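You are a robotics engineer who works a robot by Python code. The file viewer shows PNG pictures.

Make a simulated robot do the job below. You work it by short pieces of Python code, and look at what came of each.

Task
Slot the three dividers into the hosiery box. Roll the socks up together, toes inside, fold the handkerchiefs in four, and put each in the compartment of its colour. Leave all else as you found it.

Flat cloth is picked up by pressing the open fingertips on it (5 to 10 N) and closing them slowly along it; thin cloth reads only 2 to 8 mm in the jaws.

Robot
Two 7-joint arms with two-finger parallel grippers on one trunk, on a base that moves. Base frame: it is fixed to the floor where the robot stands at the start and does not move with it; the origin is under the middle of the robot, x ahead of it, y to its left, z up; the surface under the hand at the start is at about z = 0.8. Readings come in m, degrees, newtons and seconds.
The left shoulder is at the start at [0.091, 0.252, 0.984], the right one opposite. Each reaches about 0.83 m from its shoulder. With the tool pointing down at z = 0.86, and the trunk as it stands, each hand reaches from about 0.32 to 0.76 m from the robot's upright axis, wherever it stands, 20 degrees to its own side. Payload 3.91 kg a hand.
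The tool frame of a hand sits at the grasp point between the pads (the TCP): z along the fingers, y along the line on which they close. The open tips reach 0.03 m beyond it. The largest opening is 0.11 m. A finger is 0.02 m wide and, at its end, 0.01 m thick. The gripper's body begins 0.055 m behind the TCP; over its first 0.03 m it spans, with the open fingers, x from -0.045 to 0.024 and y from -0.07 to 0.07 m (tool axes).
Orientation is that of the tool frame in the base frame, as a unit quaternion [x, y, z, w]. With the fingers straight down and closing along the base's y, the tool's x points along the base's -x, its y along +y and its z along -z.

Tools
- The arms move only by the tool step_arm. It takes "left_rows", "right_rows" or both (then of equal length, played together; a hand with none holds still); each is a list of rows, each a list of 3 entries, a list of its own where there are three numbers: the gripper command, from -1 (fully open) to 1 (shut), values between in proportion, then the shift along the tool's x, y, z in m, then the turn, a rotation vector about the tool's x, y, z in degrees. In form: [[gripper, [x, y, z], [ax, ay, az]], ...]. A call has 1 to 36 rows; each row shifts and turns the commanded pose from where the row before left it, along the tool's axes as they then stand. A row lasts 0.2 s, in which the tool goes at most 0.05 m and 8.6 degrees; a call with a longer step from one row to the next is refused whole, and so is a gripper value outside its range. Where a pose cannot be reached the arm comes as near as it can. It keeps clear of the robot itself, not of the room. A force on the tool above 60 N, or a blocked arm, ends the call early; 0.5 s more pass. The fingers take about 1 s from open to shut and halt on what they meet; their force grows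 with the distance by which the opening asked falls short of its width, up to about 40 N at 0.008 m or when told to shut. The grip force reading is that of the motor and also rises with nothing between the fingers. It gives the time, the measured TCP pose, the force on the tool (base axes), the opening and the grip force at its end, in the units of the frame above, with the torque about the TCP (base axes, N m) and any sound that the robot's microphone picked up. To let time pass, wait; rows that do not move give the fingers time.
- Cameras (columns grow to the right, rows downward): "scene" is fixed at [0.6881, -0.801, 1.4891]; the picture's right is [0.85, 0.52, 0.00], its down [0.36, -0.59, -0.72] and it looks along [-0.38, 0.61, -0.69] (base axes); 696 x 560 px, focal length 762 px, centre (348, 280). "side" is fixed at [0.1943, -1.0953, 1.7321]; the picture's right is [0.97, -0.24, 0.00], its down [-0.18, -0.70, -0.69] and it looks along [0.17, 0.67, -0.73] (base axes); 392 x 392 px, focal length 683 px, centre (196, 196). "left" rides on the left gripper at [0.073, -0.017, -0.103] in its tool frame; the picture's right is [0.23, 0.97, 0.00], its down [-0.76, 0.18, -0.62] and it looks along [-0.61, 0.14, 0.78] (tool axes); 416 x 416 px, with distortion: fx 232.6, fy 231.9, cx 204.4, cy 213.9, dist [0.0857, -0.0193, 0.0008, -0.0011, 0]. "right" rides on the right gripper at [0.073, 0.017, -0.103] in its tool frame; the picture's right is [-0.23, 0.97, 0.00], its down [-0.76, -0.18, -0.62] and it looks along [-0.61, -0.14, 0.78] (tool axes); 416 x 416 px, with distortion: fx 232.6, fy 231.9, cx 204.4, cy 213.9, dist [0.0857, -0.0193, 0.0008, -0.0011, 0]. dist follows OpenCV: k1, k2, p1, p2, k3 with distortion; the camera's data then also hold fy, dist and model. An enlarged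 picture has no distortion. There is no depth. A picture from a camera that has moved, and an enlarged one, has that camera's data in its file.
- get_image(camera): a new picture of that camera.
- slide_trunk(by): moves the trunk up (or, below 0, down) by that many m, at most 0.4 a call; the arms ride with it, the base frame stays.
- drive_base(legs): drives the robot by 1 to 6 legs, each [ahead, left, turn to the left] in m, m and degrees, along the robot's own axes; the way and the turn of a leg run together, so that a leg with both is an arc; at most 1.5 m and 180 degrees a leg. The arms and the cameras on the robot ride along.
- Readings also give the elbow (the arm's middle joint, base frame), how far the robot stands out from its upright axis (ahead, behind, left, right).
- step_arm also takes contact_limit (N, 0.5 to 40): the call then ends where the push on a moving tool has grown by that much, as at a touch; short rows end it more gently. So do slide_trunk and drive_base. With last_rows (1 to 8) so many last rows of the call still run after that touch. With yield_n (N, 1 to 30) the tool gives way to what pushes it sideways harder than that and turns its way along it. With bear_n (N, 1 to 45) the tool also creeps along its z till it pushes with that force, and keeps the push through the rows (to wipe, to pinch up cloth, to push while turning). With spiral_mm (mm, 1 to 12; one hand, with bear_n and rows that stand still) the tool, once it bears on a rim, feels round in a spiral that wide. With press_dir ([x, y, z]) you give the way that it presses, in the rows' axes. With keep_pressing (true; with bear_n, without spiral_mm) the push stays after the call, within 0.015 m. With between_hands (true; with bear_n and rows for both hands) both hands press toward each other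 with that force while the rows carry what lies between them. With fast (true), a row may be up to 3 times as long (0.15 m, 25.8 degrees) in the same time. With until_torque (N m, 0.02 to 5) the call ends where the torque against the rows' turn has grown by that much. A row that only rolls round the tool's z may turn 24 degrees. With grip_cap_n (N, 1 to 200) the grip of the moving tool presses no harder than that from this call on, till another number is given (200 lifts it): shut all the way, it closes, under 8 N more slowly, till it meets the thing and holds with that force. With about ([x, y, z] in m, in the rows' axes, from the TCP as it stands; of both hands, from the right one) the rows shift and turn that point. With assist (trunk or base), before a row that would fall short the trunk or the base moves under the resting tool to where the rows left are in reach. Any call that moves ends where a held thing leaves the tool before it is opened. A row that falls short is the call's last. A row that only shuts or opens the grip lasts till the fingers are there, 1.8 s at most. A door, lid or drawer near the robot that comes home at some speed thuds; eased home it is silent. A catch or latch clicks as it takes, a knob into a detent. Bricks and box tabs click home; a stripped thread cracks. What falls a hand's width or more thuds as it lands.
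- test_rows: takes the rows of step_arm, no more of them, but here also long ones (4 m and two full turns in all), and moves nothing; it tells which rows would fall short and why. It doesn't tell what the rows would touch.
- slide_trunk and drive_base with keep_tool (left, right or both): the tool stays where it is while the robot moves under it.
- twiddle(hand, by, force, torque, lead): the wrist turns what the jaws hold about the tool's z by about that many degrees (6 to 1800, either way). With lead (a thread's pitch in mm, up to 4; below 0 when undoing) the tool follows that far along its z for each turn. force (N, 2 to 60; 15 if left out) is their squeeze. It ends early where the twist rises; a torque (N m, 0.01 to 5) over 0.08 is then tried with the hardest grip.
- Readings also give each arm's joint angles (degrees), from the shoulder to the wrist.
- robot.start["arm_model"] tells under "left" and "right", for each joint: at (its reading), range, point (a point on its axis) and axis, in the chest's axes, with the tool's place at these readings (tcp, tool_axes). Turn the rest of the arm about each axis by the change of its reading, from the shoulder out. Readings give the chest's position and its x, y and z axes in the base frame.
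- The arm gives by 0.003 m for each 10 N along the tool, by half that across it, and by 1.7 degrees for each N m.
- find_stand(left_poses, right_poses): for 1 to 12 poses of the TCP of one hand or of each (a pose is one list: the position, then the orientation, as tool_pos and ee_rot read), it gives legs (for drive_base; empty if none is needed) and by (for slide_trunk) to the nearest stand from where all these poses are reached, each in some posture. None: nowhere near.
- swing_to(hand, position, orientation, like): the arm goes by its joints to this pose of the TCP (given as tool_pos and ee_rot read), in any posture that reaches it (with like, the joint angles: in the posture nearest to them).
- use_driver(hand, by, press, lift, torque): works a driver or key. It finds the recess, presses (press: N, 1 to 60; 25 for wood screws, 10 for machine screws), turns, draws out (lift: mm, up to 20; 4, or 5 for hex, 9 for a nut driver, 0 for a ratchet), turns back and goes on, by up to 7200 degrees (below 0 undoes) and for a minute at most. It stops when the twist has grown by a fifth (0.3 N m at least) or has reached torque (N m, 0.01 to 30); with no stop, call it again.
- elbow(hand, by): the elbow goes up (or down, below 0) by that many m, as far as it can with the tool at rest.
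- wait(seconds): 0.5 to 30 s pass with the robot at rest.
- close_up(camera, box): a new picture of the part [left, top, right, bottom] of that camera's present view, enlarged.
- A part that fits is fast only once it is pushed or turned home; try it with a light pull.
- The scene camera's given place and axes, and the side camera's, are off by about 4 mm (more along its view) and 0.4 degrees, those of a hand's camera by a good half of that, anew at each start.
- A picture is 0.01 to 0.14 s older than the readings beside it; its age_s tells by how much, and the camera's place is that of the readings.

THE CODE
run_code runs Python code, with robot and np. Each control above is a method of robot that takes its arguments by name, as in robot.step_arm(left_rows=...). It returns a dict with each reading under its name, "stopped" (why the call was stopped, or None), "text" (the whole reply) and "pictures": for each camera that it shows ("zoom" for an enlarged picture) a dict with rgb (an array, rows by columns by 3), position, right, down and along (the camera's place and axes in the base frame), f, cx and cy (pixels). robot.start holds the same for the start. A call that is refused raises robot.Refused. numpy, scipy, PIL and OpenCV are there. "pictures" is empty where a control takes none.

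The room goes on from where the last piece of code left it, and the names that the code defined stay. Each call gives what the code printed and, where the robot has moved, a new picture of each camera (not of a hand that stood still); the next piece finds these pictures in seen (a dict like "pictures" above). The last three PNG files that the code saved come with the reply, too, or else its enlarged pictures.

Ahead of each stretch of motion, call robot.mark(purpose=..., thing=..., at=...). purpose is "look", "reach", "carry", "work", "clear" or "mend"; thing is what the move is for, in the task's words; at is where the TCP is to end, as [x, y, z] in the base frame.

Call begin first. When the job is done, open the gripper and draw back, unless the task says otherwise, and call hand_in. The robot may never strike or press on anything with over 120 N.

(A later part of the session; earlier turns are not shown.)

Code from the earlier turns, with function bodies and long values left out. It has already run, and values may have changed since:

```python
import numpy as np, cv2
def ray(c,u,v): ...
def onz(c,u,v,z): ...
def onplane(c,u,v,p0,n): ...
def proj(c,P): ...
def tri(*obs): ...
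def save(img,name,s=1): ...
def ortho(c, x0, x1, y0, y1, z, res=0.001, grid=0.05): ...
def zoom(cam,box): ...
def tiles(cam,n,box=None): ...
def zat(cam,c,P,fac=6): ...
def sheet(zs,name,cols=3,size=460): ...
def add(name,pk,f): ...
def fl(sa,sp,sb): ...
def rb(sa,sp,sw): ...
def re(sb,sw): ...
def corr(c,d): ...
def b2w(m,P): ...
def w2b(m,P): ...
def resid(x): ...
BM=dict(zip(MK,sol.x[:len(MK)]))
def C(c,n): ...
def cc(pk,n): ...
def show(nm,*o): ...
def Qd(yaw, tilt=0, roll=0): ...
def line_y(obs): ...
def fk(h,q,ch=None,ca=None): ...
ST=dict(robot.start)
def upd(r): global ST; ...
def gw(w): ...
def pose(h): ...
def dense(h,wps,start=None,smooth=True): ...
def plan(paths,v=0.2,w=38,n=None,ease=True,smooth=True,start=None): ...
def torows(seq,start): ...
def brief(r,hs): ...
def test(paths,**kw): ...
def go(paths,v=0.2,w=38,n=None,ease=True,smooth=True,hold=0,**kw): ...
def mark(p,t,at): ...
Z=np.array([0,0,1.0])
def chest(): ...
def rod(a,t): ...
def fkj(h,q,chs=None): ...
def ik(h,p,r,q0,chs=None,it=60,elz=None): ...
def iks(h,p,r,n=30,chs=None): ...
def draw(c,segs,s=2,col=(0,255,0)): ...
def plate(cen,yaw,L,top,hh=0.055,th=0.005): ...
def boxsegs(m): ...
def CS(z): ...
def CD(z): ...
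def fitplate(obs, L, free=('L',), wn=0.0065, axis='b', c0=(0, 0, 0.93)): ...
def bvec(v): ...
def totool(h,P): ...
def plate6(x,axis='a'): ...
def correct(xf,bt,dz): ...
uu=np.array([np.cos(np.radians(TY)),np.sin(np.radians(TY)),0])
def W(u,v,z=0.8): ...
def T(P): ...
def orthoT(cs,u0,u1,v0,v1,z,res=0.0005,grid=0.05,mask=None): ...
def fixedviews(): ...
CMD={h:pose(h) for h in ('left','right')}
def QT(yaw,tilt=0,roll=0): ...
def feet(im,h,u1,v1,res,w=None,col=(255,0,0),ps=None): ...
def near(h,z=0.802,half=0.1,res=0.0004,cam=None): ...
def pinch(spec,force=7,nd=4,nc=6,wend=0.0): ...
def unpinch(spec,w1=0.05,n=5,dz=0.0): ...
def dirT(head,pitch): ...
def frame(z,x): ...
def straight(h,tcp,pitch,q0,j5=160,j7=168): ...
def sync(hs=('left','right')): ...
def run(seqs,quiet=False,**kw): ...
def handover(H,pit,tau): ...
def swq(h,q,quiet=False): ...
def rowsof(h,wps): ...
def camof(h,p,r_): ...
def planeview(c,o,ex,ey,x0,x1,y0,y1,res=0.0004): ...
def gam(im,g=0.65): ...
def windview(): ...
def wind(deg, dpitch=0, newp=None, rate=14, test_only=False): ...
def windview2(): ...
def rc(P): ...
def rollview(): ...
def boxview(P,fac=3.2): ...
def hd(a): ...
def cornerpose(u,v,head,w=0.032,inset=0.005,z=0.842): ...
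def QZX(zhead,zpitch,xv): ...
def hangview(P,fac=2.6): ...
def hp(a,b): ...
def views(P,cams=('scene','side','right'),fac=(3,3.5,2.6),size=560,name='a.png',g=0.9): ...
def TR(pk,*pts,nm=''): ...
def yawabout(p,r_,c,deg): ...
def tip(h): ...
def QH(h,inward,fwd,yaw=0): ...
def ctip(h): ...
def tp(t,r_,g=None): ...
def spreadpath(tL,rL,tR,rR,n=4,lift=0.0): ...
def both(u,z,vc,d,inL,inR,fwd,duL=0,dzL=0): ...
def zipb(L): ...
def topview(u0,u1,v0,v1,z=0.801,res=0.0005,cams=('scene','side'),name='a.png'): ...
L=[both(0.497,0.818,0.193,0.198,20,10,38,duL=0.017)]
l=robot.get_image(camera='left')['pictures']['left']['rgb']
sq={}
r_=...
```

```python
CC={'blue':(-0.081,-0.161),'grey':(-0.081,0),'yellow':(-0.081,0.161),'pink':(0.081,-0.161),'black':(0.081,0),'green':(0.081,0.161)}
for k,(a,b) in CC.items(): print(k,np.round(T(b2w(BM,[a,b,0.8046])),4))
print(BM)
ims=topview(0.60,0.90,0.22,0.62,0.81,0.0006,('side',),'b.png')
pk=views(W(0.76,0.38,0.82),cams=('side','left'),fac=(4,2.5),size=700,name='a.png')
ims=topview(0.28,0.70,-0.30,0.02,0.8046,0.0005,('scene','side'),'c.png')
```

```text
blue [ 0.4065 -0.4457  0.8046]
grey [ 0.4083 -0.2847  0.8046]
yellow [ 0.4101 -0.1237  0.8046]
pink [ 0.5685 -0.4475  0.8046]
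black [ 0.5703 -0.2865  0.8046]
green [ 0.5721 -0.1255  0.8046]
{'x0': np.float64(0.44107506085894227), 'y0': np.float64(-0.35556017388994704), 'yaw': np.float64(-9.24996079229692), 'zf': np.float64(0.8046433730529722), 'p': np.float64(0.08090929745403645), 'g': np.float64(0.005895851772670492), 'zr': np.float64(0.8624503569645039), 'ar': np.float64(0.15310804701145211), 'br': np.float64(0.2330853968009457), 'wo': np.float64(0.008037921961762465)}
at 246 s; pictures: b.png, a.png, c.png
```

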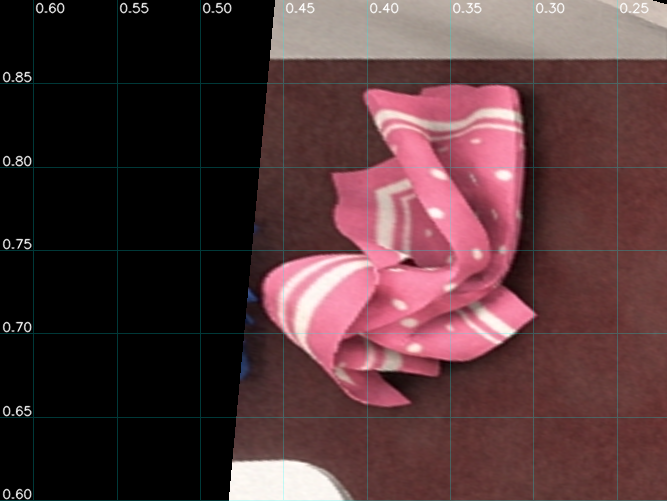

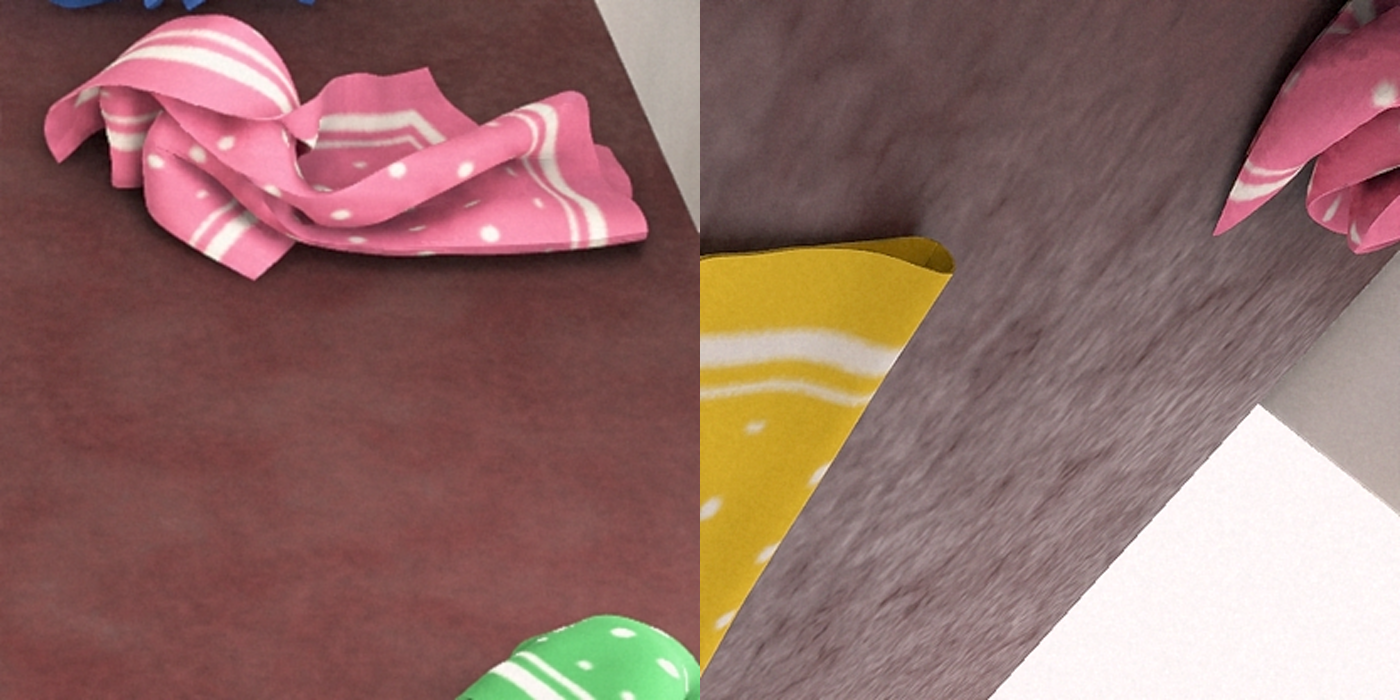

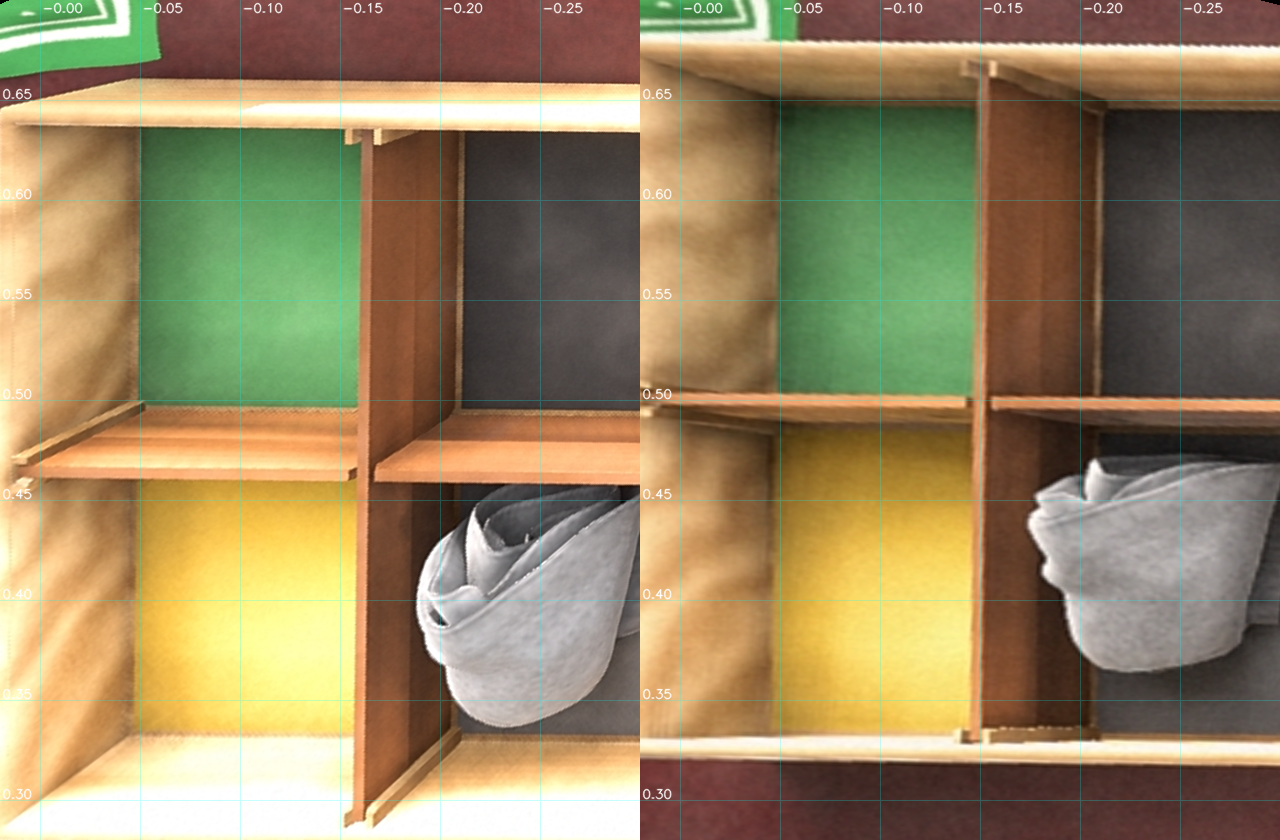

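```python
mark('reach','yellow handkerchief',W(0.528,0.2015,0.832))
P={'left':[(W(0.50,0.37,0.93),QH('left',8,15),gw(0.03)),(W(0.57,0.42,0.97),QT(-90),gw(0.032)),(W(0.61,0.42,0.975),QT(-90),gw(0.032))],
   'right':[(W(0.47,0.10,0.91),QT(55),gw(0.04)),(W(0.52,0.18,0.895),QT(5),gw(0.05)),(W(0.528,0.2015,0.855),QT(-3),gw(0.05))]}
print(test(P))
```

```text
right hand would fall short: row 3 (row 3: the arm would meet the robot's body; short by 0.023 m and 4.0 degrees; no clear posture reaches the last pose from here; it does with the base 0.071 m ahead and 0.071 to the left; it does with the tool turned by [13.0, 8.0, 0.0] degrees about the base axes; with assist the robot looks for a place from which the rows are in reach)
at 246 s; pictures: scene, side
```

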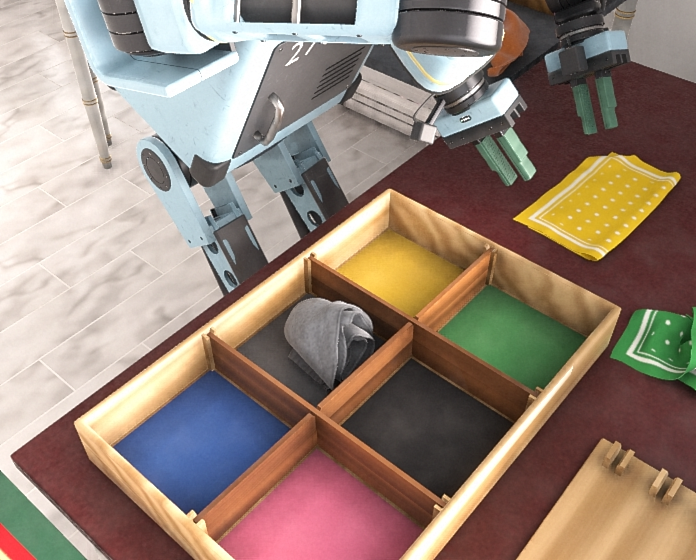

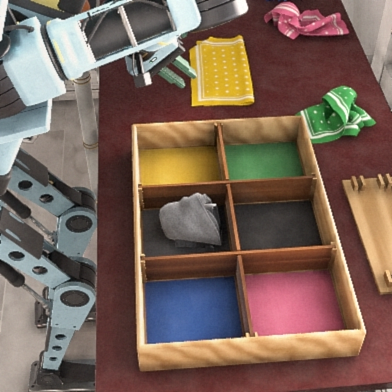

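```python
def PQ(p,r_): return list(map(float,p))+list(map(float,r_.as_quat()))
def fs(L=None,Rr=None):
    a={}
    if L: a['left_poses']=[PQ(*x) for x in L]
    if Rr: a['right_poses']=[PQ(*x) for x in Rr]
    r=robot.find_stand(**a);return r['text']
print(fs(None,[(W(0.528,0.2015,0.826),QT(-3))]))
print(fs(None,[(W(0.528,0.2015,0.826),QT(-3)),(W(0.41,-0.16,0.845),QT(0)),(W(0.41,0.0,0.97),QT(0))]))
print(fs([(W(0.528,0.2015,0.826),QT(-3)),(W(0.41,-0.16,0.845),QT(0)),(W(0.41,0.0,0.97),QT(0))]))
for tl in (0,8,15,22):
  for yaw in (-3,177):
    print(tl,yaw,fs(None,[tp(W(0.528,0.2015,0.796),QT(yaw,tl if yaw<90 else -tl))[:2]]))
print(ST['text'][-1500:])
```

```text
legs: [[0.0, 0.0, 15.0]]
by: -0.1
legs: [[-0.075, 0.075, 0.0], [0.0, 0.0, 15.0]]
by: -0.1
legs: [[-0.075, -0.15, 0.0]]
by: 0.0
0 -3 legs: [[0.0, 0.0, 15.0]]
by: -0.1
0 177 legs: [[0.15, 0.0, 0.0]]
by: 0.0
8 -3 legs: [[0.0, 0.0, 15.0]]
by: 0.0
8 177 legs: [[0.0, 0.0, 15.0]]
by: 0.0
15 -3 legs: [[0.0, 0.0, 15.0]]
by: 0.0
15 177 legs: [[0.0, 0.0, 15.0]]
by: 0.0
22 -3 legs: [[0.0, 0.0, 15.0]]
by: 0.0
22 177 legs: [[0.0, 0.0, 15.0]]
by: 0.0
time_s: 246.0
left_tool_pos: [0.4924, 0.2326, 0.8677]
left_ee_rot: [0.743, 0.565, 0.083, 0.348]
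left_force: [0.2, 0.1, 0.3]
left_wrist_torque: [0.01, 0.04, -0.02]
left_grip_width: 0.0246
left_finger_force: 0.1
left_joint angles: [78.0, 88.5, -83.9, 143.8, 30.8, -38.3, -18.4]
left_elbow: [0.2619, 0.5709, 1.1161]
left hand out of reach, approached as far as the arm can: row 7 (row 7: joint 4 at its end (1 is at the shoulder); short by 0.013 m and 0.0 degrees)
right_tool_pos: [0.4351, 0.0238, 0.8796]
right_ee_rot: [-0.635, 0.695, -0.193, 0.275]
right_force: [0.9, 0.4, -0.7]
right_wrist_torque: [-0.04, 0.04, -0.03]
right_grip_width: 0.0222
right_finger_force: 0.1
right_joint angles: [130.2, -9.5, -119.4, 124.6, 48.0, -79.2, 53.1]
right_elbow: [0.434, -0.2191, 1.1989]
left joints allow a turn about the tool's z of: [150.0, -190.0]
right joints allow a turn about the tool's z of: [210.0, -10.0]
trunk travel left (down, up): [-0.4, 0.114]
robot x, y, heading: [0.0836, 0.0073, -8.4]
stands out: [0.46, 0.29, 0.65, 0.32]
chest position: [0.1265, 0.0006, 1.1469]
chest axes: [[0.8837, -0.1324, -0.4489], [0.1482, 0.989, -0.0001], [0.4439, -0.0665, 0.8936]]
at 246 s; pictures: scene, side
```

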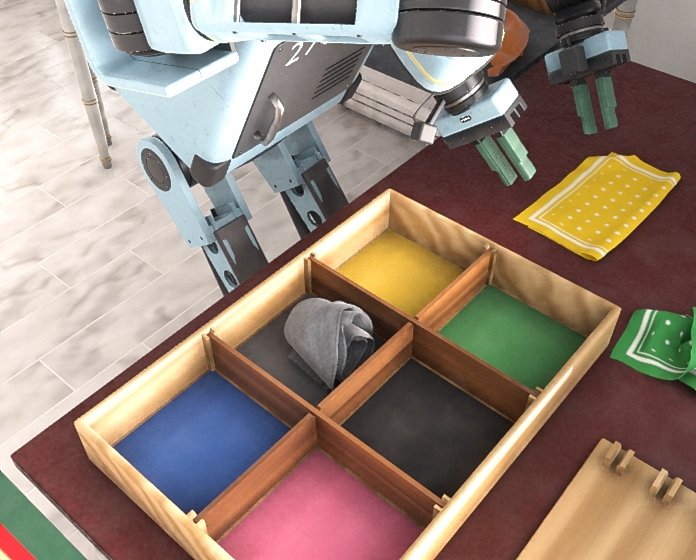

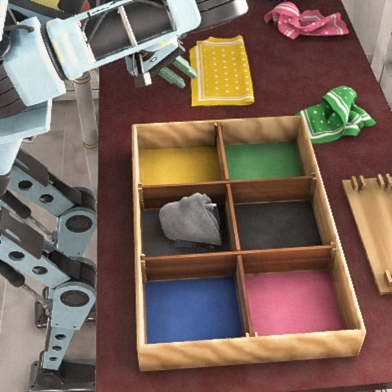

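```python
P={'left':[(W(0.485,0.28,0.90),QT(-62),gw(0.036)),(W(0.52,0.22,0.89),QT(-15),gw(0.05)),(W(0.528,0.2015,0.855),QT(-3),gw(0.05))],
   'right':[(W(0.45,0.03,0.94),QH('right',22,32),gw(0.026)),(W(0.45,-0.09,0.995),QZX(65,-38,-Z),gw(0.03)),(W(0.44,-0.19,1.02),QZX(70,-25,-Z),gw(0.03))]}
print(test(P))
for w_ in P['right']: print(np.round(w_[1].as_matrix().T,2).tolist())
print(np.round(CMD['right'][1].as_matrix().T,2).tolist())
```

```text
right hand would fall short: row 2, 3 (row 2: joint 4 at its end (1 is at the shoulder); short by 0.072 m and 25.0 degrees; another posture of the arm reaches the last pose; with assist the robot looks for a place from which the rows are in reach)
[[0.06, -0.95, -0.32], [-0.84, 0.13, -0.53], [0.54, 0.3, -0.79]]
[[-0.34, -0.51, -0.79], [-0.83, 0.55, 0.0], [0.44, 0.66, -0.62]]
[[-0.2, -0.37, -0.91], [-0.88, 0.48, 0.0], [0.43, 0.8, -0.42]]
[[-0.04, -0.99, -0.14], [-0.78, 0.12, -0.62], [0.63, 0.08, -0.77]]
at 246 s; pictures: scene, side
```

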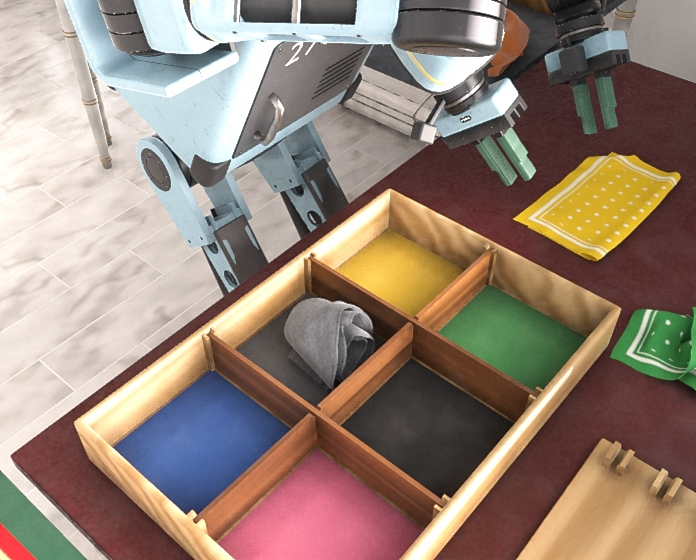

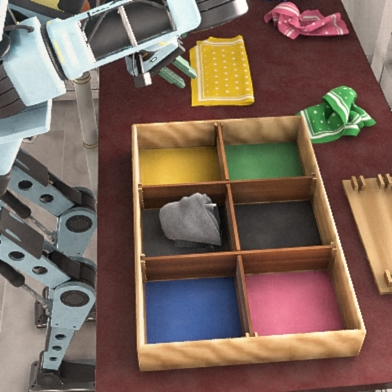

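```python
P={'left':[(W(0.485,0.28,0.90),QT(-62),gw(0.036)),(W(0.52,0.22,0.89),QT(-15),gw(0.05)),(W(0.528,0.2015,0.855),QT(-3),gw(0.05))],
   'right':[(W(0.46,0.03,0.94),QH('right',14,18),gw(0.026)),(W(0.47,-0.14,0.985),QH('right',20,3),gw(0.03)),(W(0.47,-0.26,0.99),QH('right',25,0),gw(0.03))]}
t_=test(P);print(t_)
if 'every row' in t_:
    mark('reach','yellow handkerchief',W(0.528,0.2015,0.832))
    r=go(P,v=0.2,w=38)
    save(near('left',0.804,0.14,0.0004),'a.png')
    ims=topview(0.44,0.64,0.04,0.36,0.804,0.0005,('scene','side'),'b.png')
```

```text
every row is in reach
t=250.3 stopped=None
  left pos [0.5515 0.1192 0.8551] F [ 0.2 -0.3  0.2] T [0.03 0.03 0.01] w 0.0496 gf 0.0 q [ 95  43 -80 113  74 -92  65]
  right pos [ 0.4252 -0.3271  0.9911] F [0.7 0.6 0.3] T [-0.08  0.08  0.02] w 0.0282 gf 0.0 q [ 141   77 -111  126  112  -70  -44]
  left joints allow a turn about the tool's z of: [240.0, -110.0] | right joints allow a turn about the tool's z of: [220.0, -120.0]
at 250 s; pictures: scene, right, left, side, a.png, b.png
```

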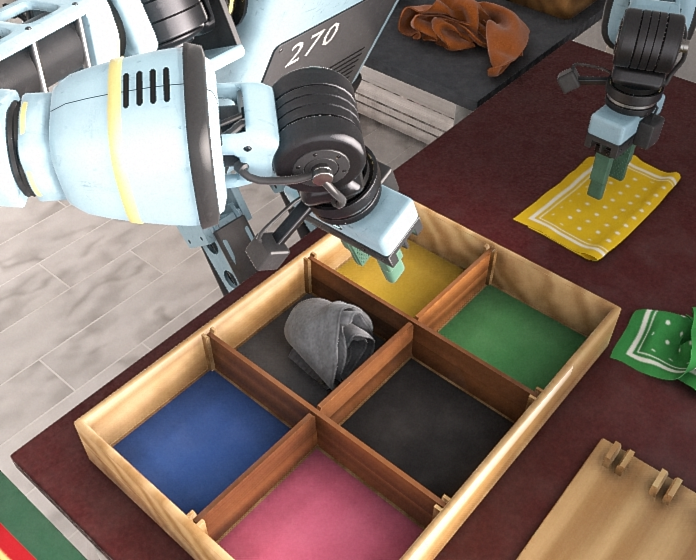

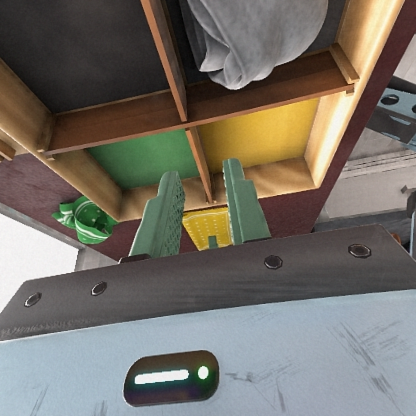

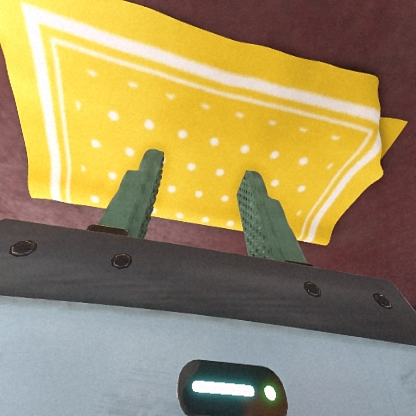

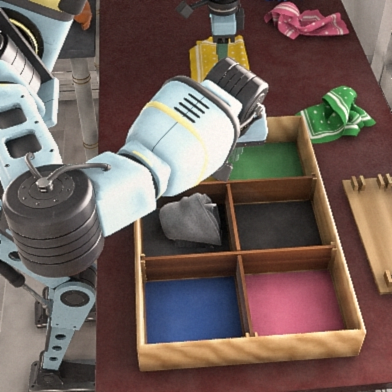

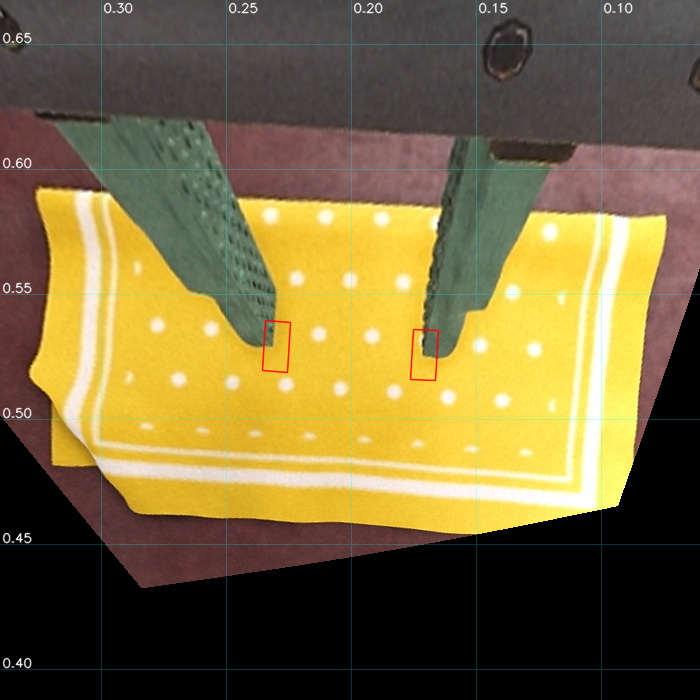

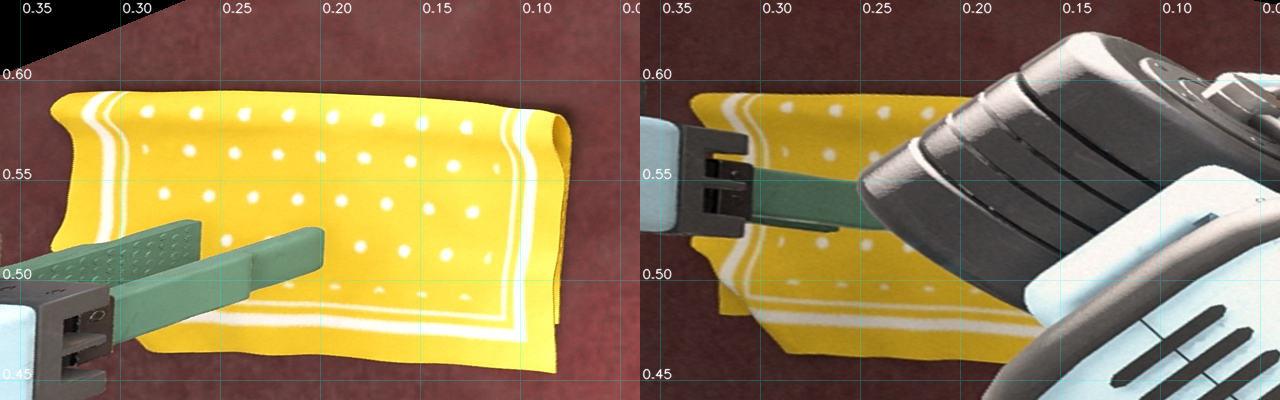

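```python
r=go({'left':[(W(0.529,0.2025,0.839),QT(-3),gw(0.05))]},v=0.06)
r=pinch({'left':((0,0,0),0)},force=8,nd=6,nc=8)
pk=views(W(0.53,0.2,0.82),cams=('scene','left'),fac=(3.5,1.2),size=700,name='a.png')
```

```text
t=251.0 stopped=None
  left pos [0.5533 0.1198 0.8395] F [ 0.2 -0.1  0.3] T [0.01 0.02 0.01] w 0.0496 gf 0.1 q [ 94  43 -81 112  72 -90  65]
  left joints allow a turn about the tool's z of: [240.0, -110.0]
t=255.8 stopped=None
  left pos [0.5534 0.1199 0.8284] F [ 0.1 -0.1  9. ] T [0.1  0.09 0.01] w 0.0085 gf 34.6 q [ 92  43 -81 112  70 -89  64]
  left joints allow a turn about the tool's z of: [240.0, -110.0]
at 256 s; pictures: scene, left, side, a.png
```

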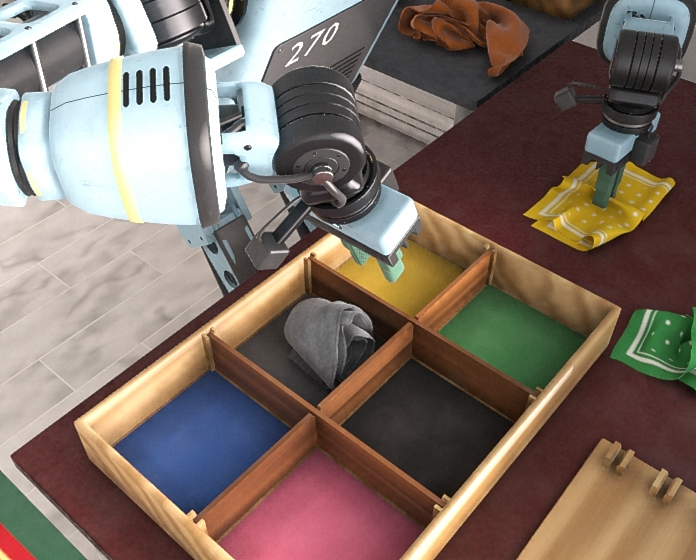

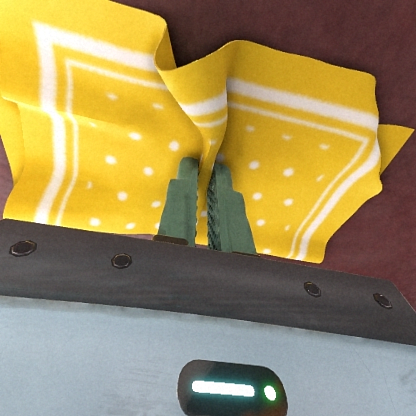

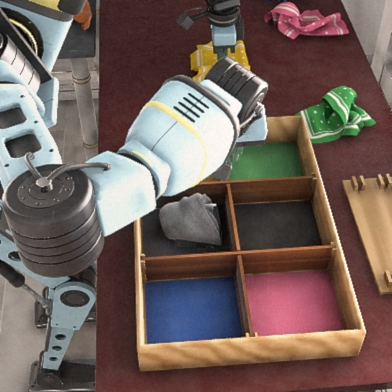

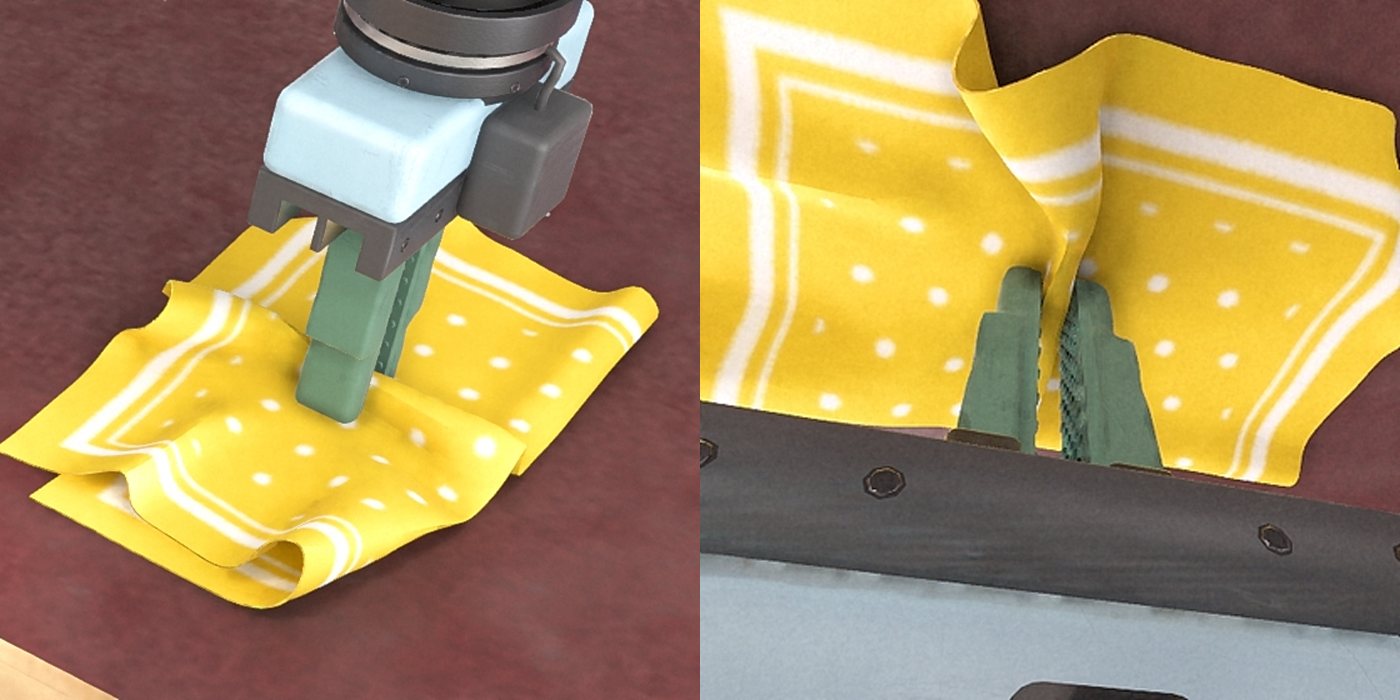

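```python
save(near('left',0.804,0.14,0.0004),'a.png')
ims=topview(0.44,0.64,0.04,0.36,0.803,0.0004,('scene',),'b.png')
print(ST['left_grip_width'])
z=zoom('scene',[500,140,696,280]);save(z['rgb'],'c.png',1.8)
```

```text
0.0085
at 256 s; pictures: a.png, b.png, c.png
```

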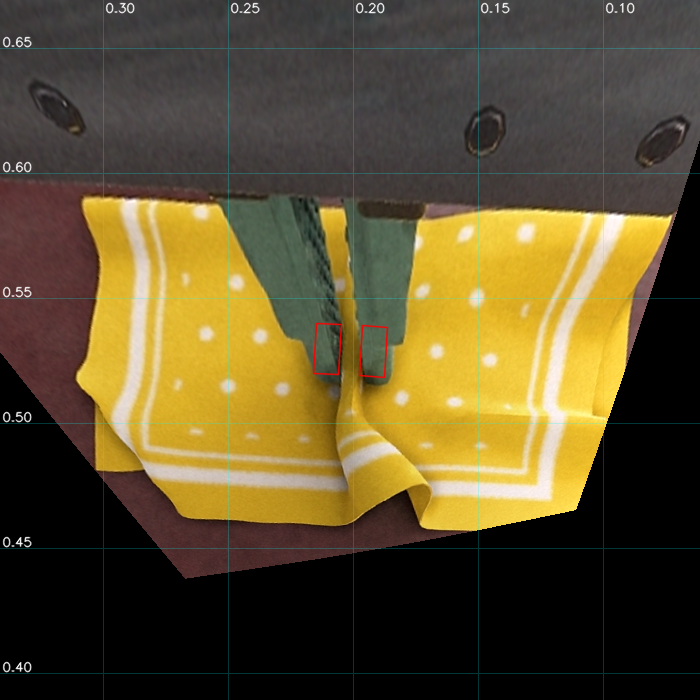

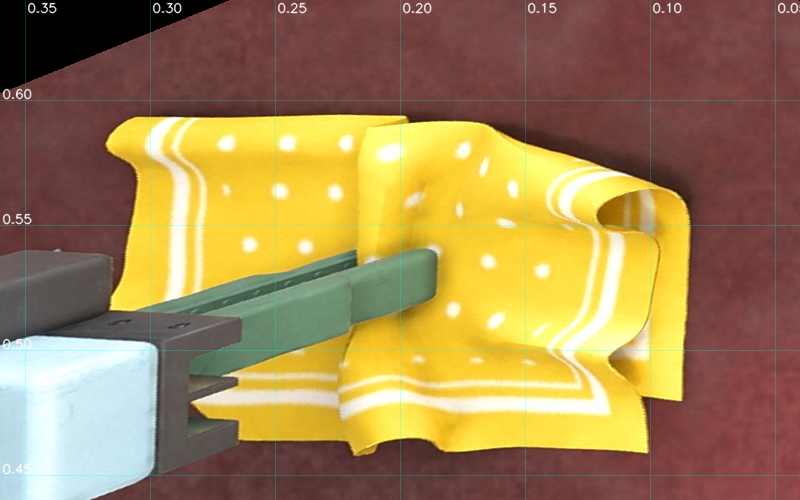

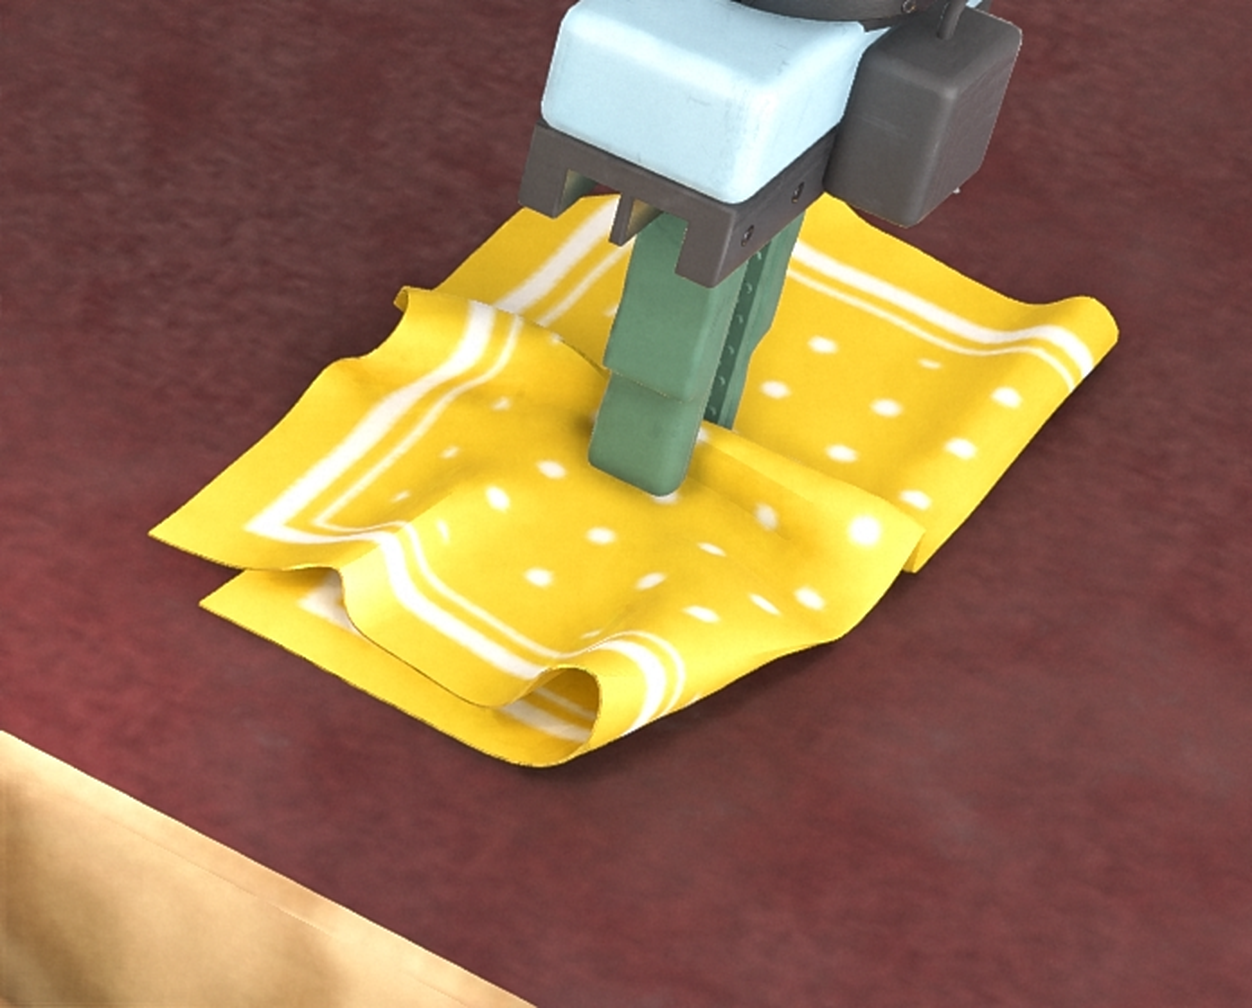

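```python
mark('work','yellow handkerchief',W(0.529,0.2025,0.96))
r=go({'left':[(W(0.529,0.2025,0.868),QT(-3),1.0)]},v=0.06)
z=zoom('scene',[500,120,696,280]);save(z['rgb'],'c.png',1.6)
save(near('left',0.804,0.14,0.0004),'a.png')
```

```text
t=257.3 stopped=None
  left pos [0.5529 0.1222 0.8688] F [ 0.3 -0.2  0.3] T [0.02 0.05 0.01] w 0.0083 gf 33.7 q [ 95  43 -78 114  75 -93  65]
  left joints allow a turn about the tool's z of: [240.0, -110.0]
at 258 s; pictures: scene, left, side, c.png, a.png
```

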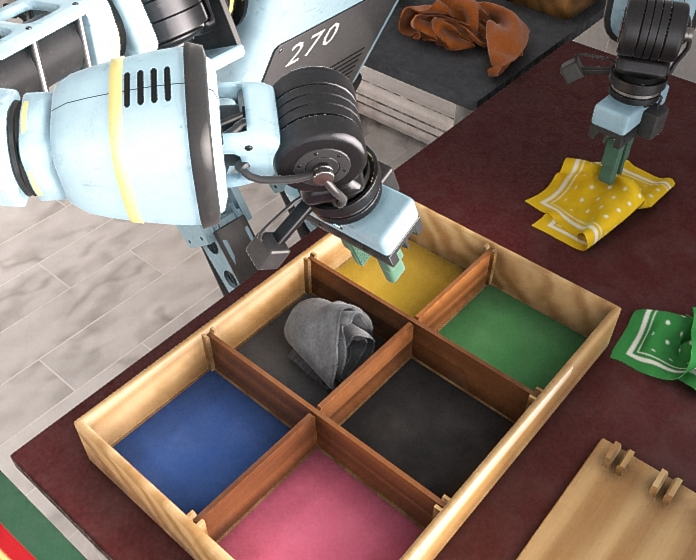

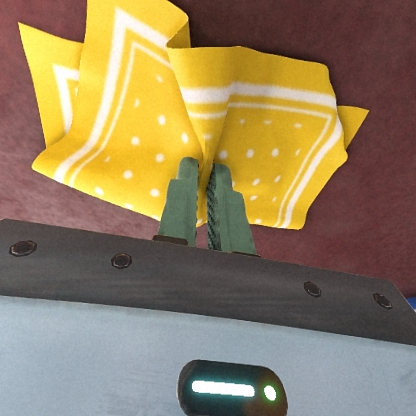

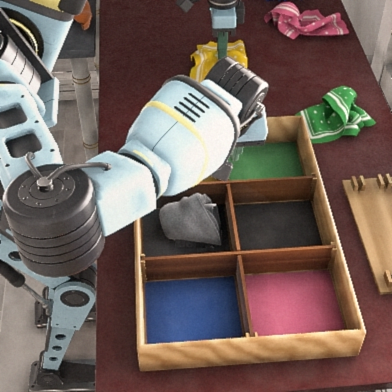

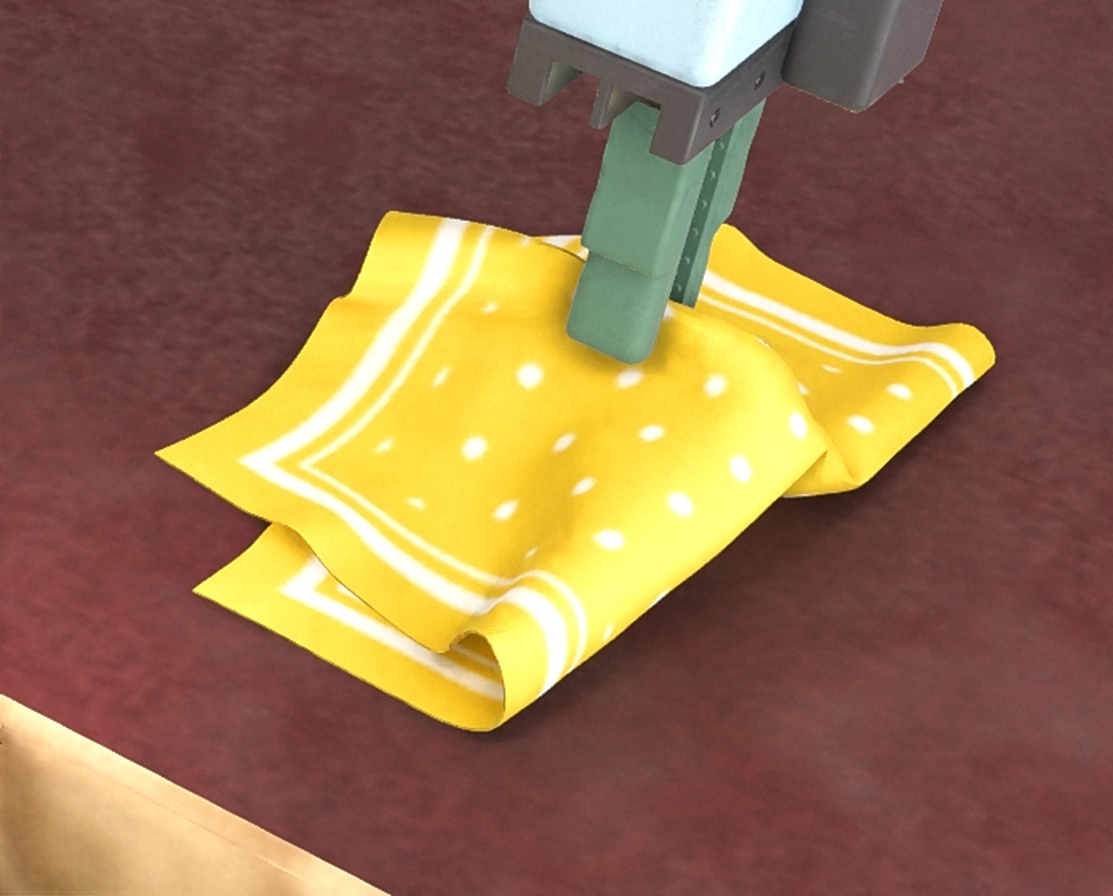

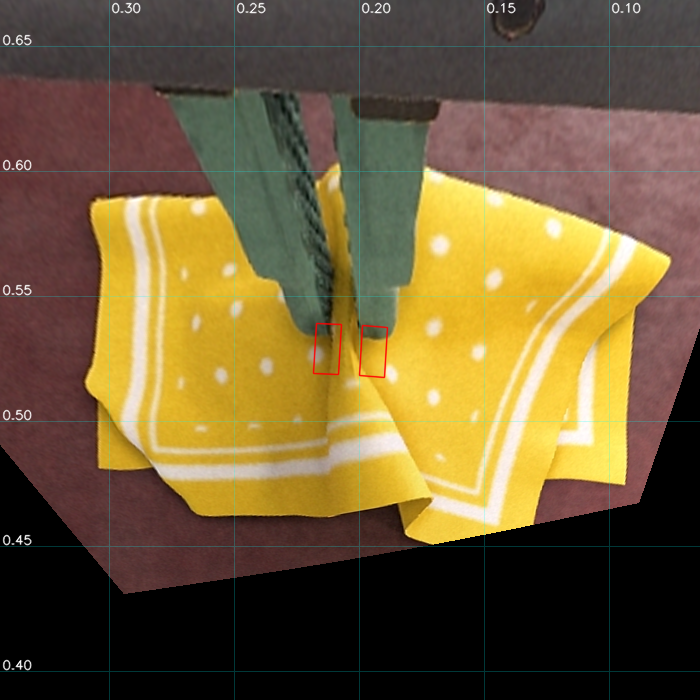

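```python
r=go({'left':[(W(0.529,0.2025,0.905),QT(-3),1.0)]},v=0.06)
z=zoom('scene',[500,100,696,280]);save(z['rgb'],'c.png',1.6)
pk=views(W(0.53,0.2,0.84),cams=('side','left','right'),fac=(4,1.2,4),size=560,name='a.png')
```

```text
t=259.0 stopped=None
  left pos [0.5526 0.122  0.9056] F [ 0.1 -0.3 -0.1] T [0.03 0.02 0.  ] w 0.0083 gf 34.0 q [ 98  43 -75 115  79 -97  66]
  left joints allow a turn about the tool's z of: [240.0, -110.0]
at 259 s; pictures: scene, left, side, c.png, a.png
```

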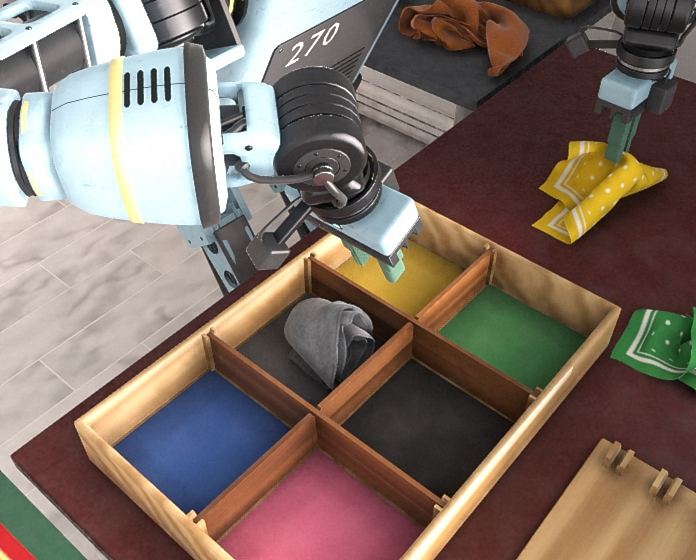

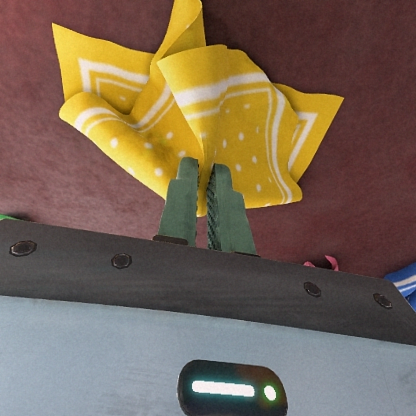

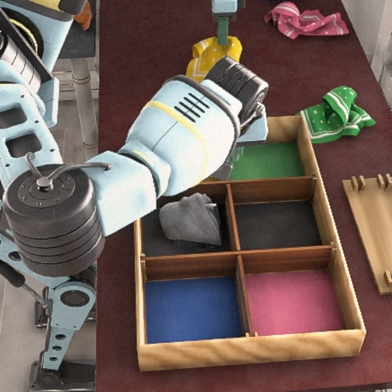

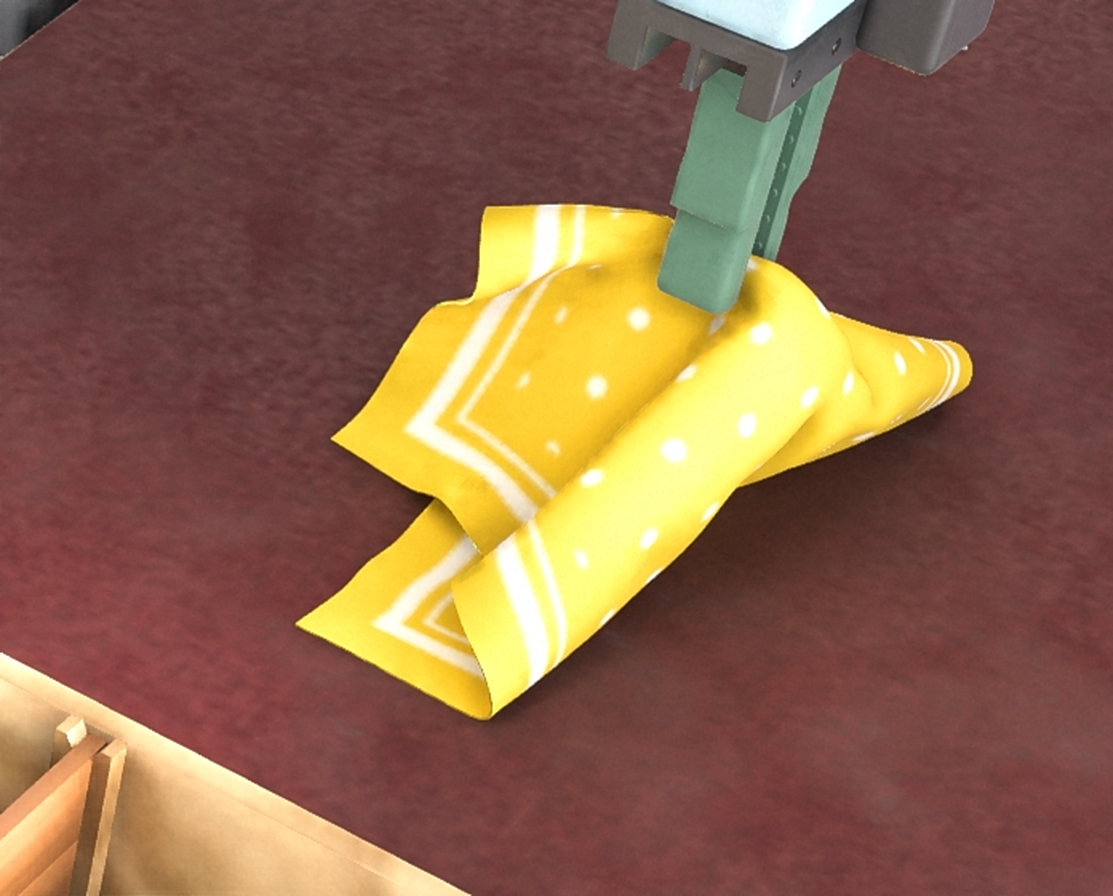

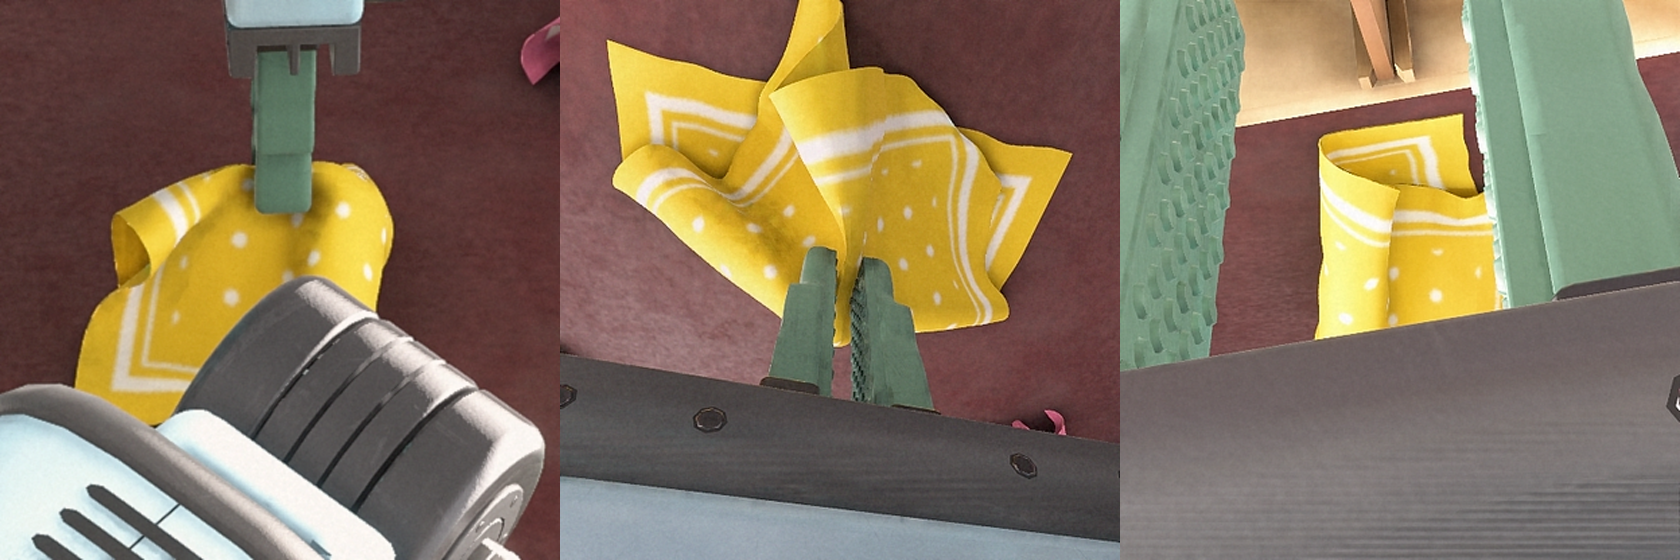

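```python
save(near('left',0.803,0.14,0.0004),'a.png')
z=zoom('left',[130,0,370,240]);save(z['rgb'],'b.png',2)
for h in ('left','right'):
    print(h,np.round((pose(h)[1]*CMD[h][1].inv()).as_rotvec(degrees=True),2))
```

```text
left [-0.13 -0.1  -0.11]
right [-0.19 -0.09 -0.31]
at 259 s; pictures: a.png, b.png
```

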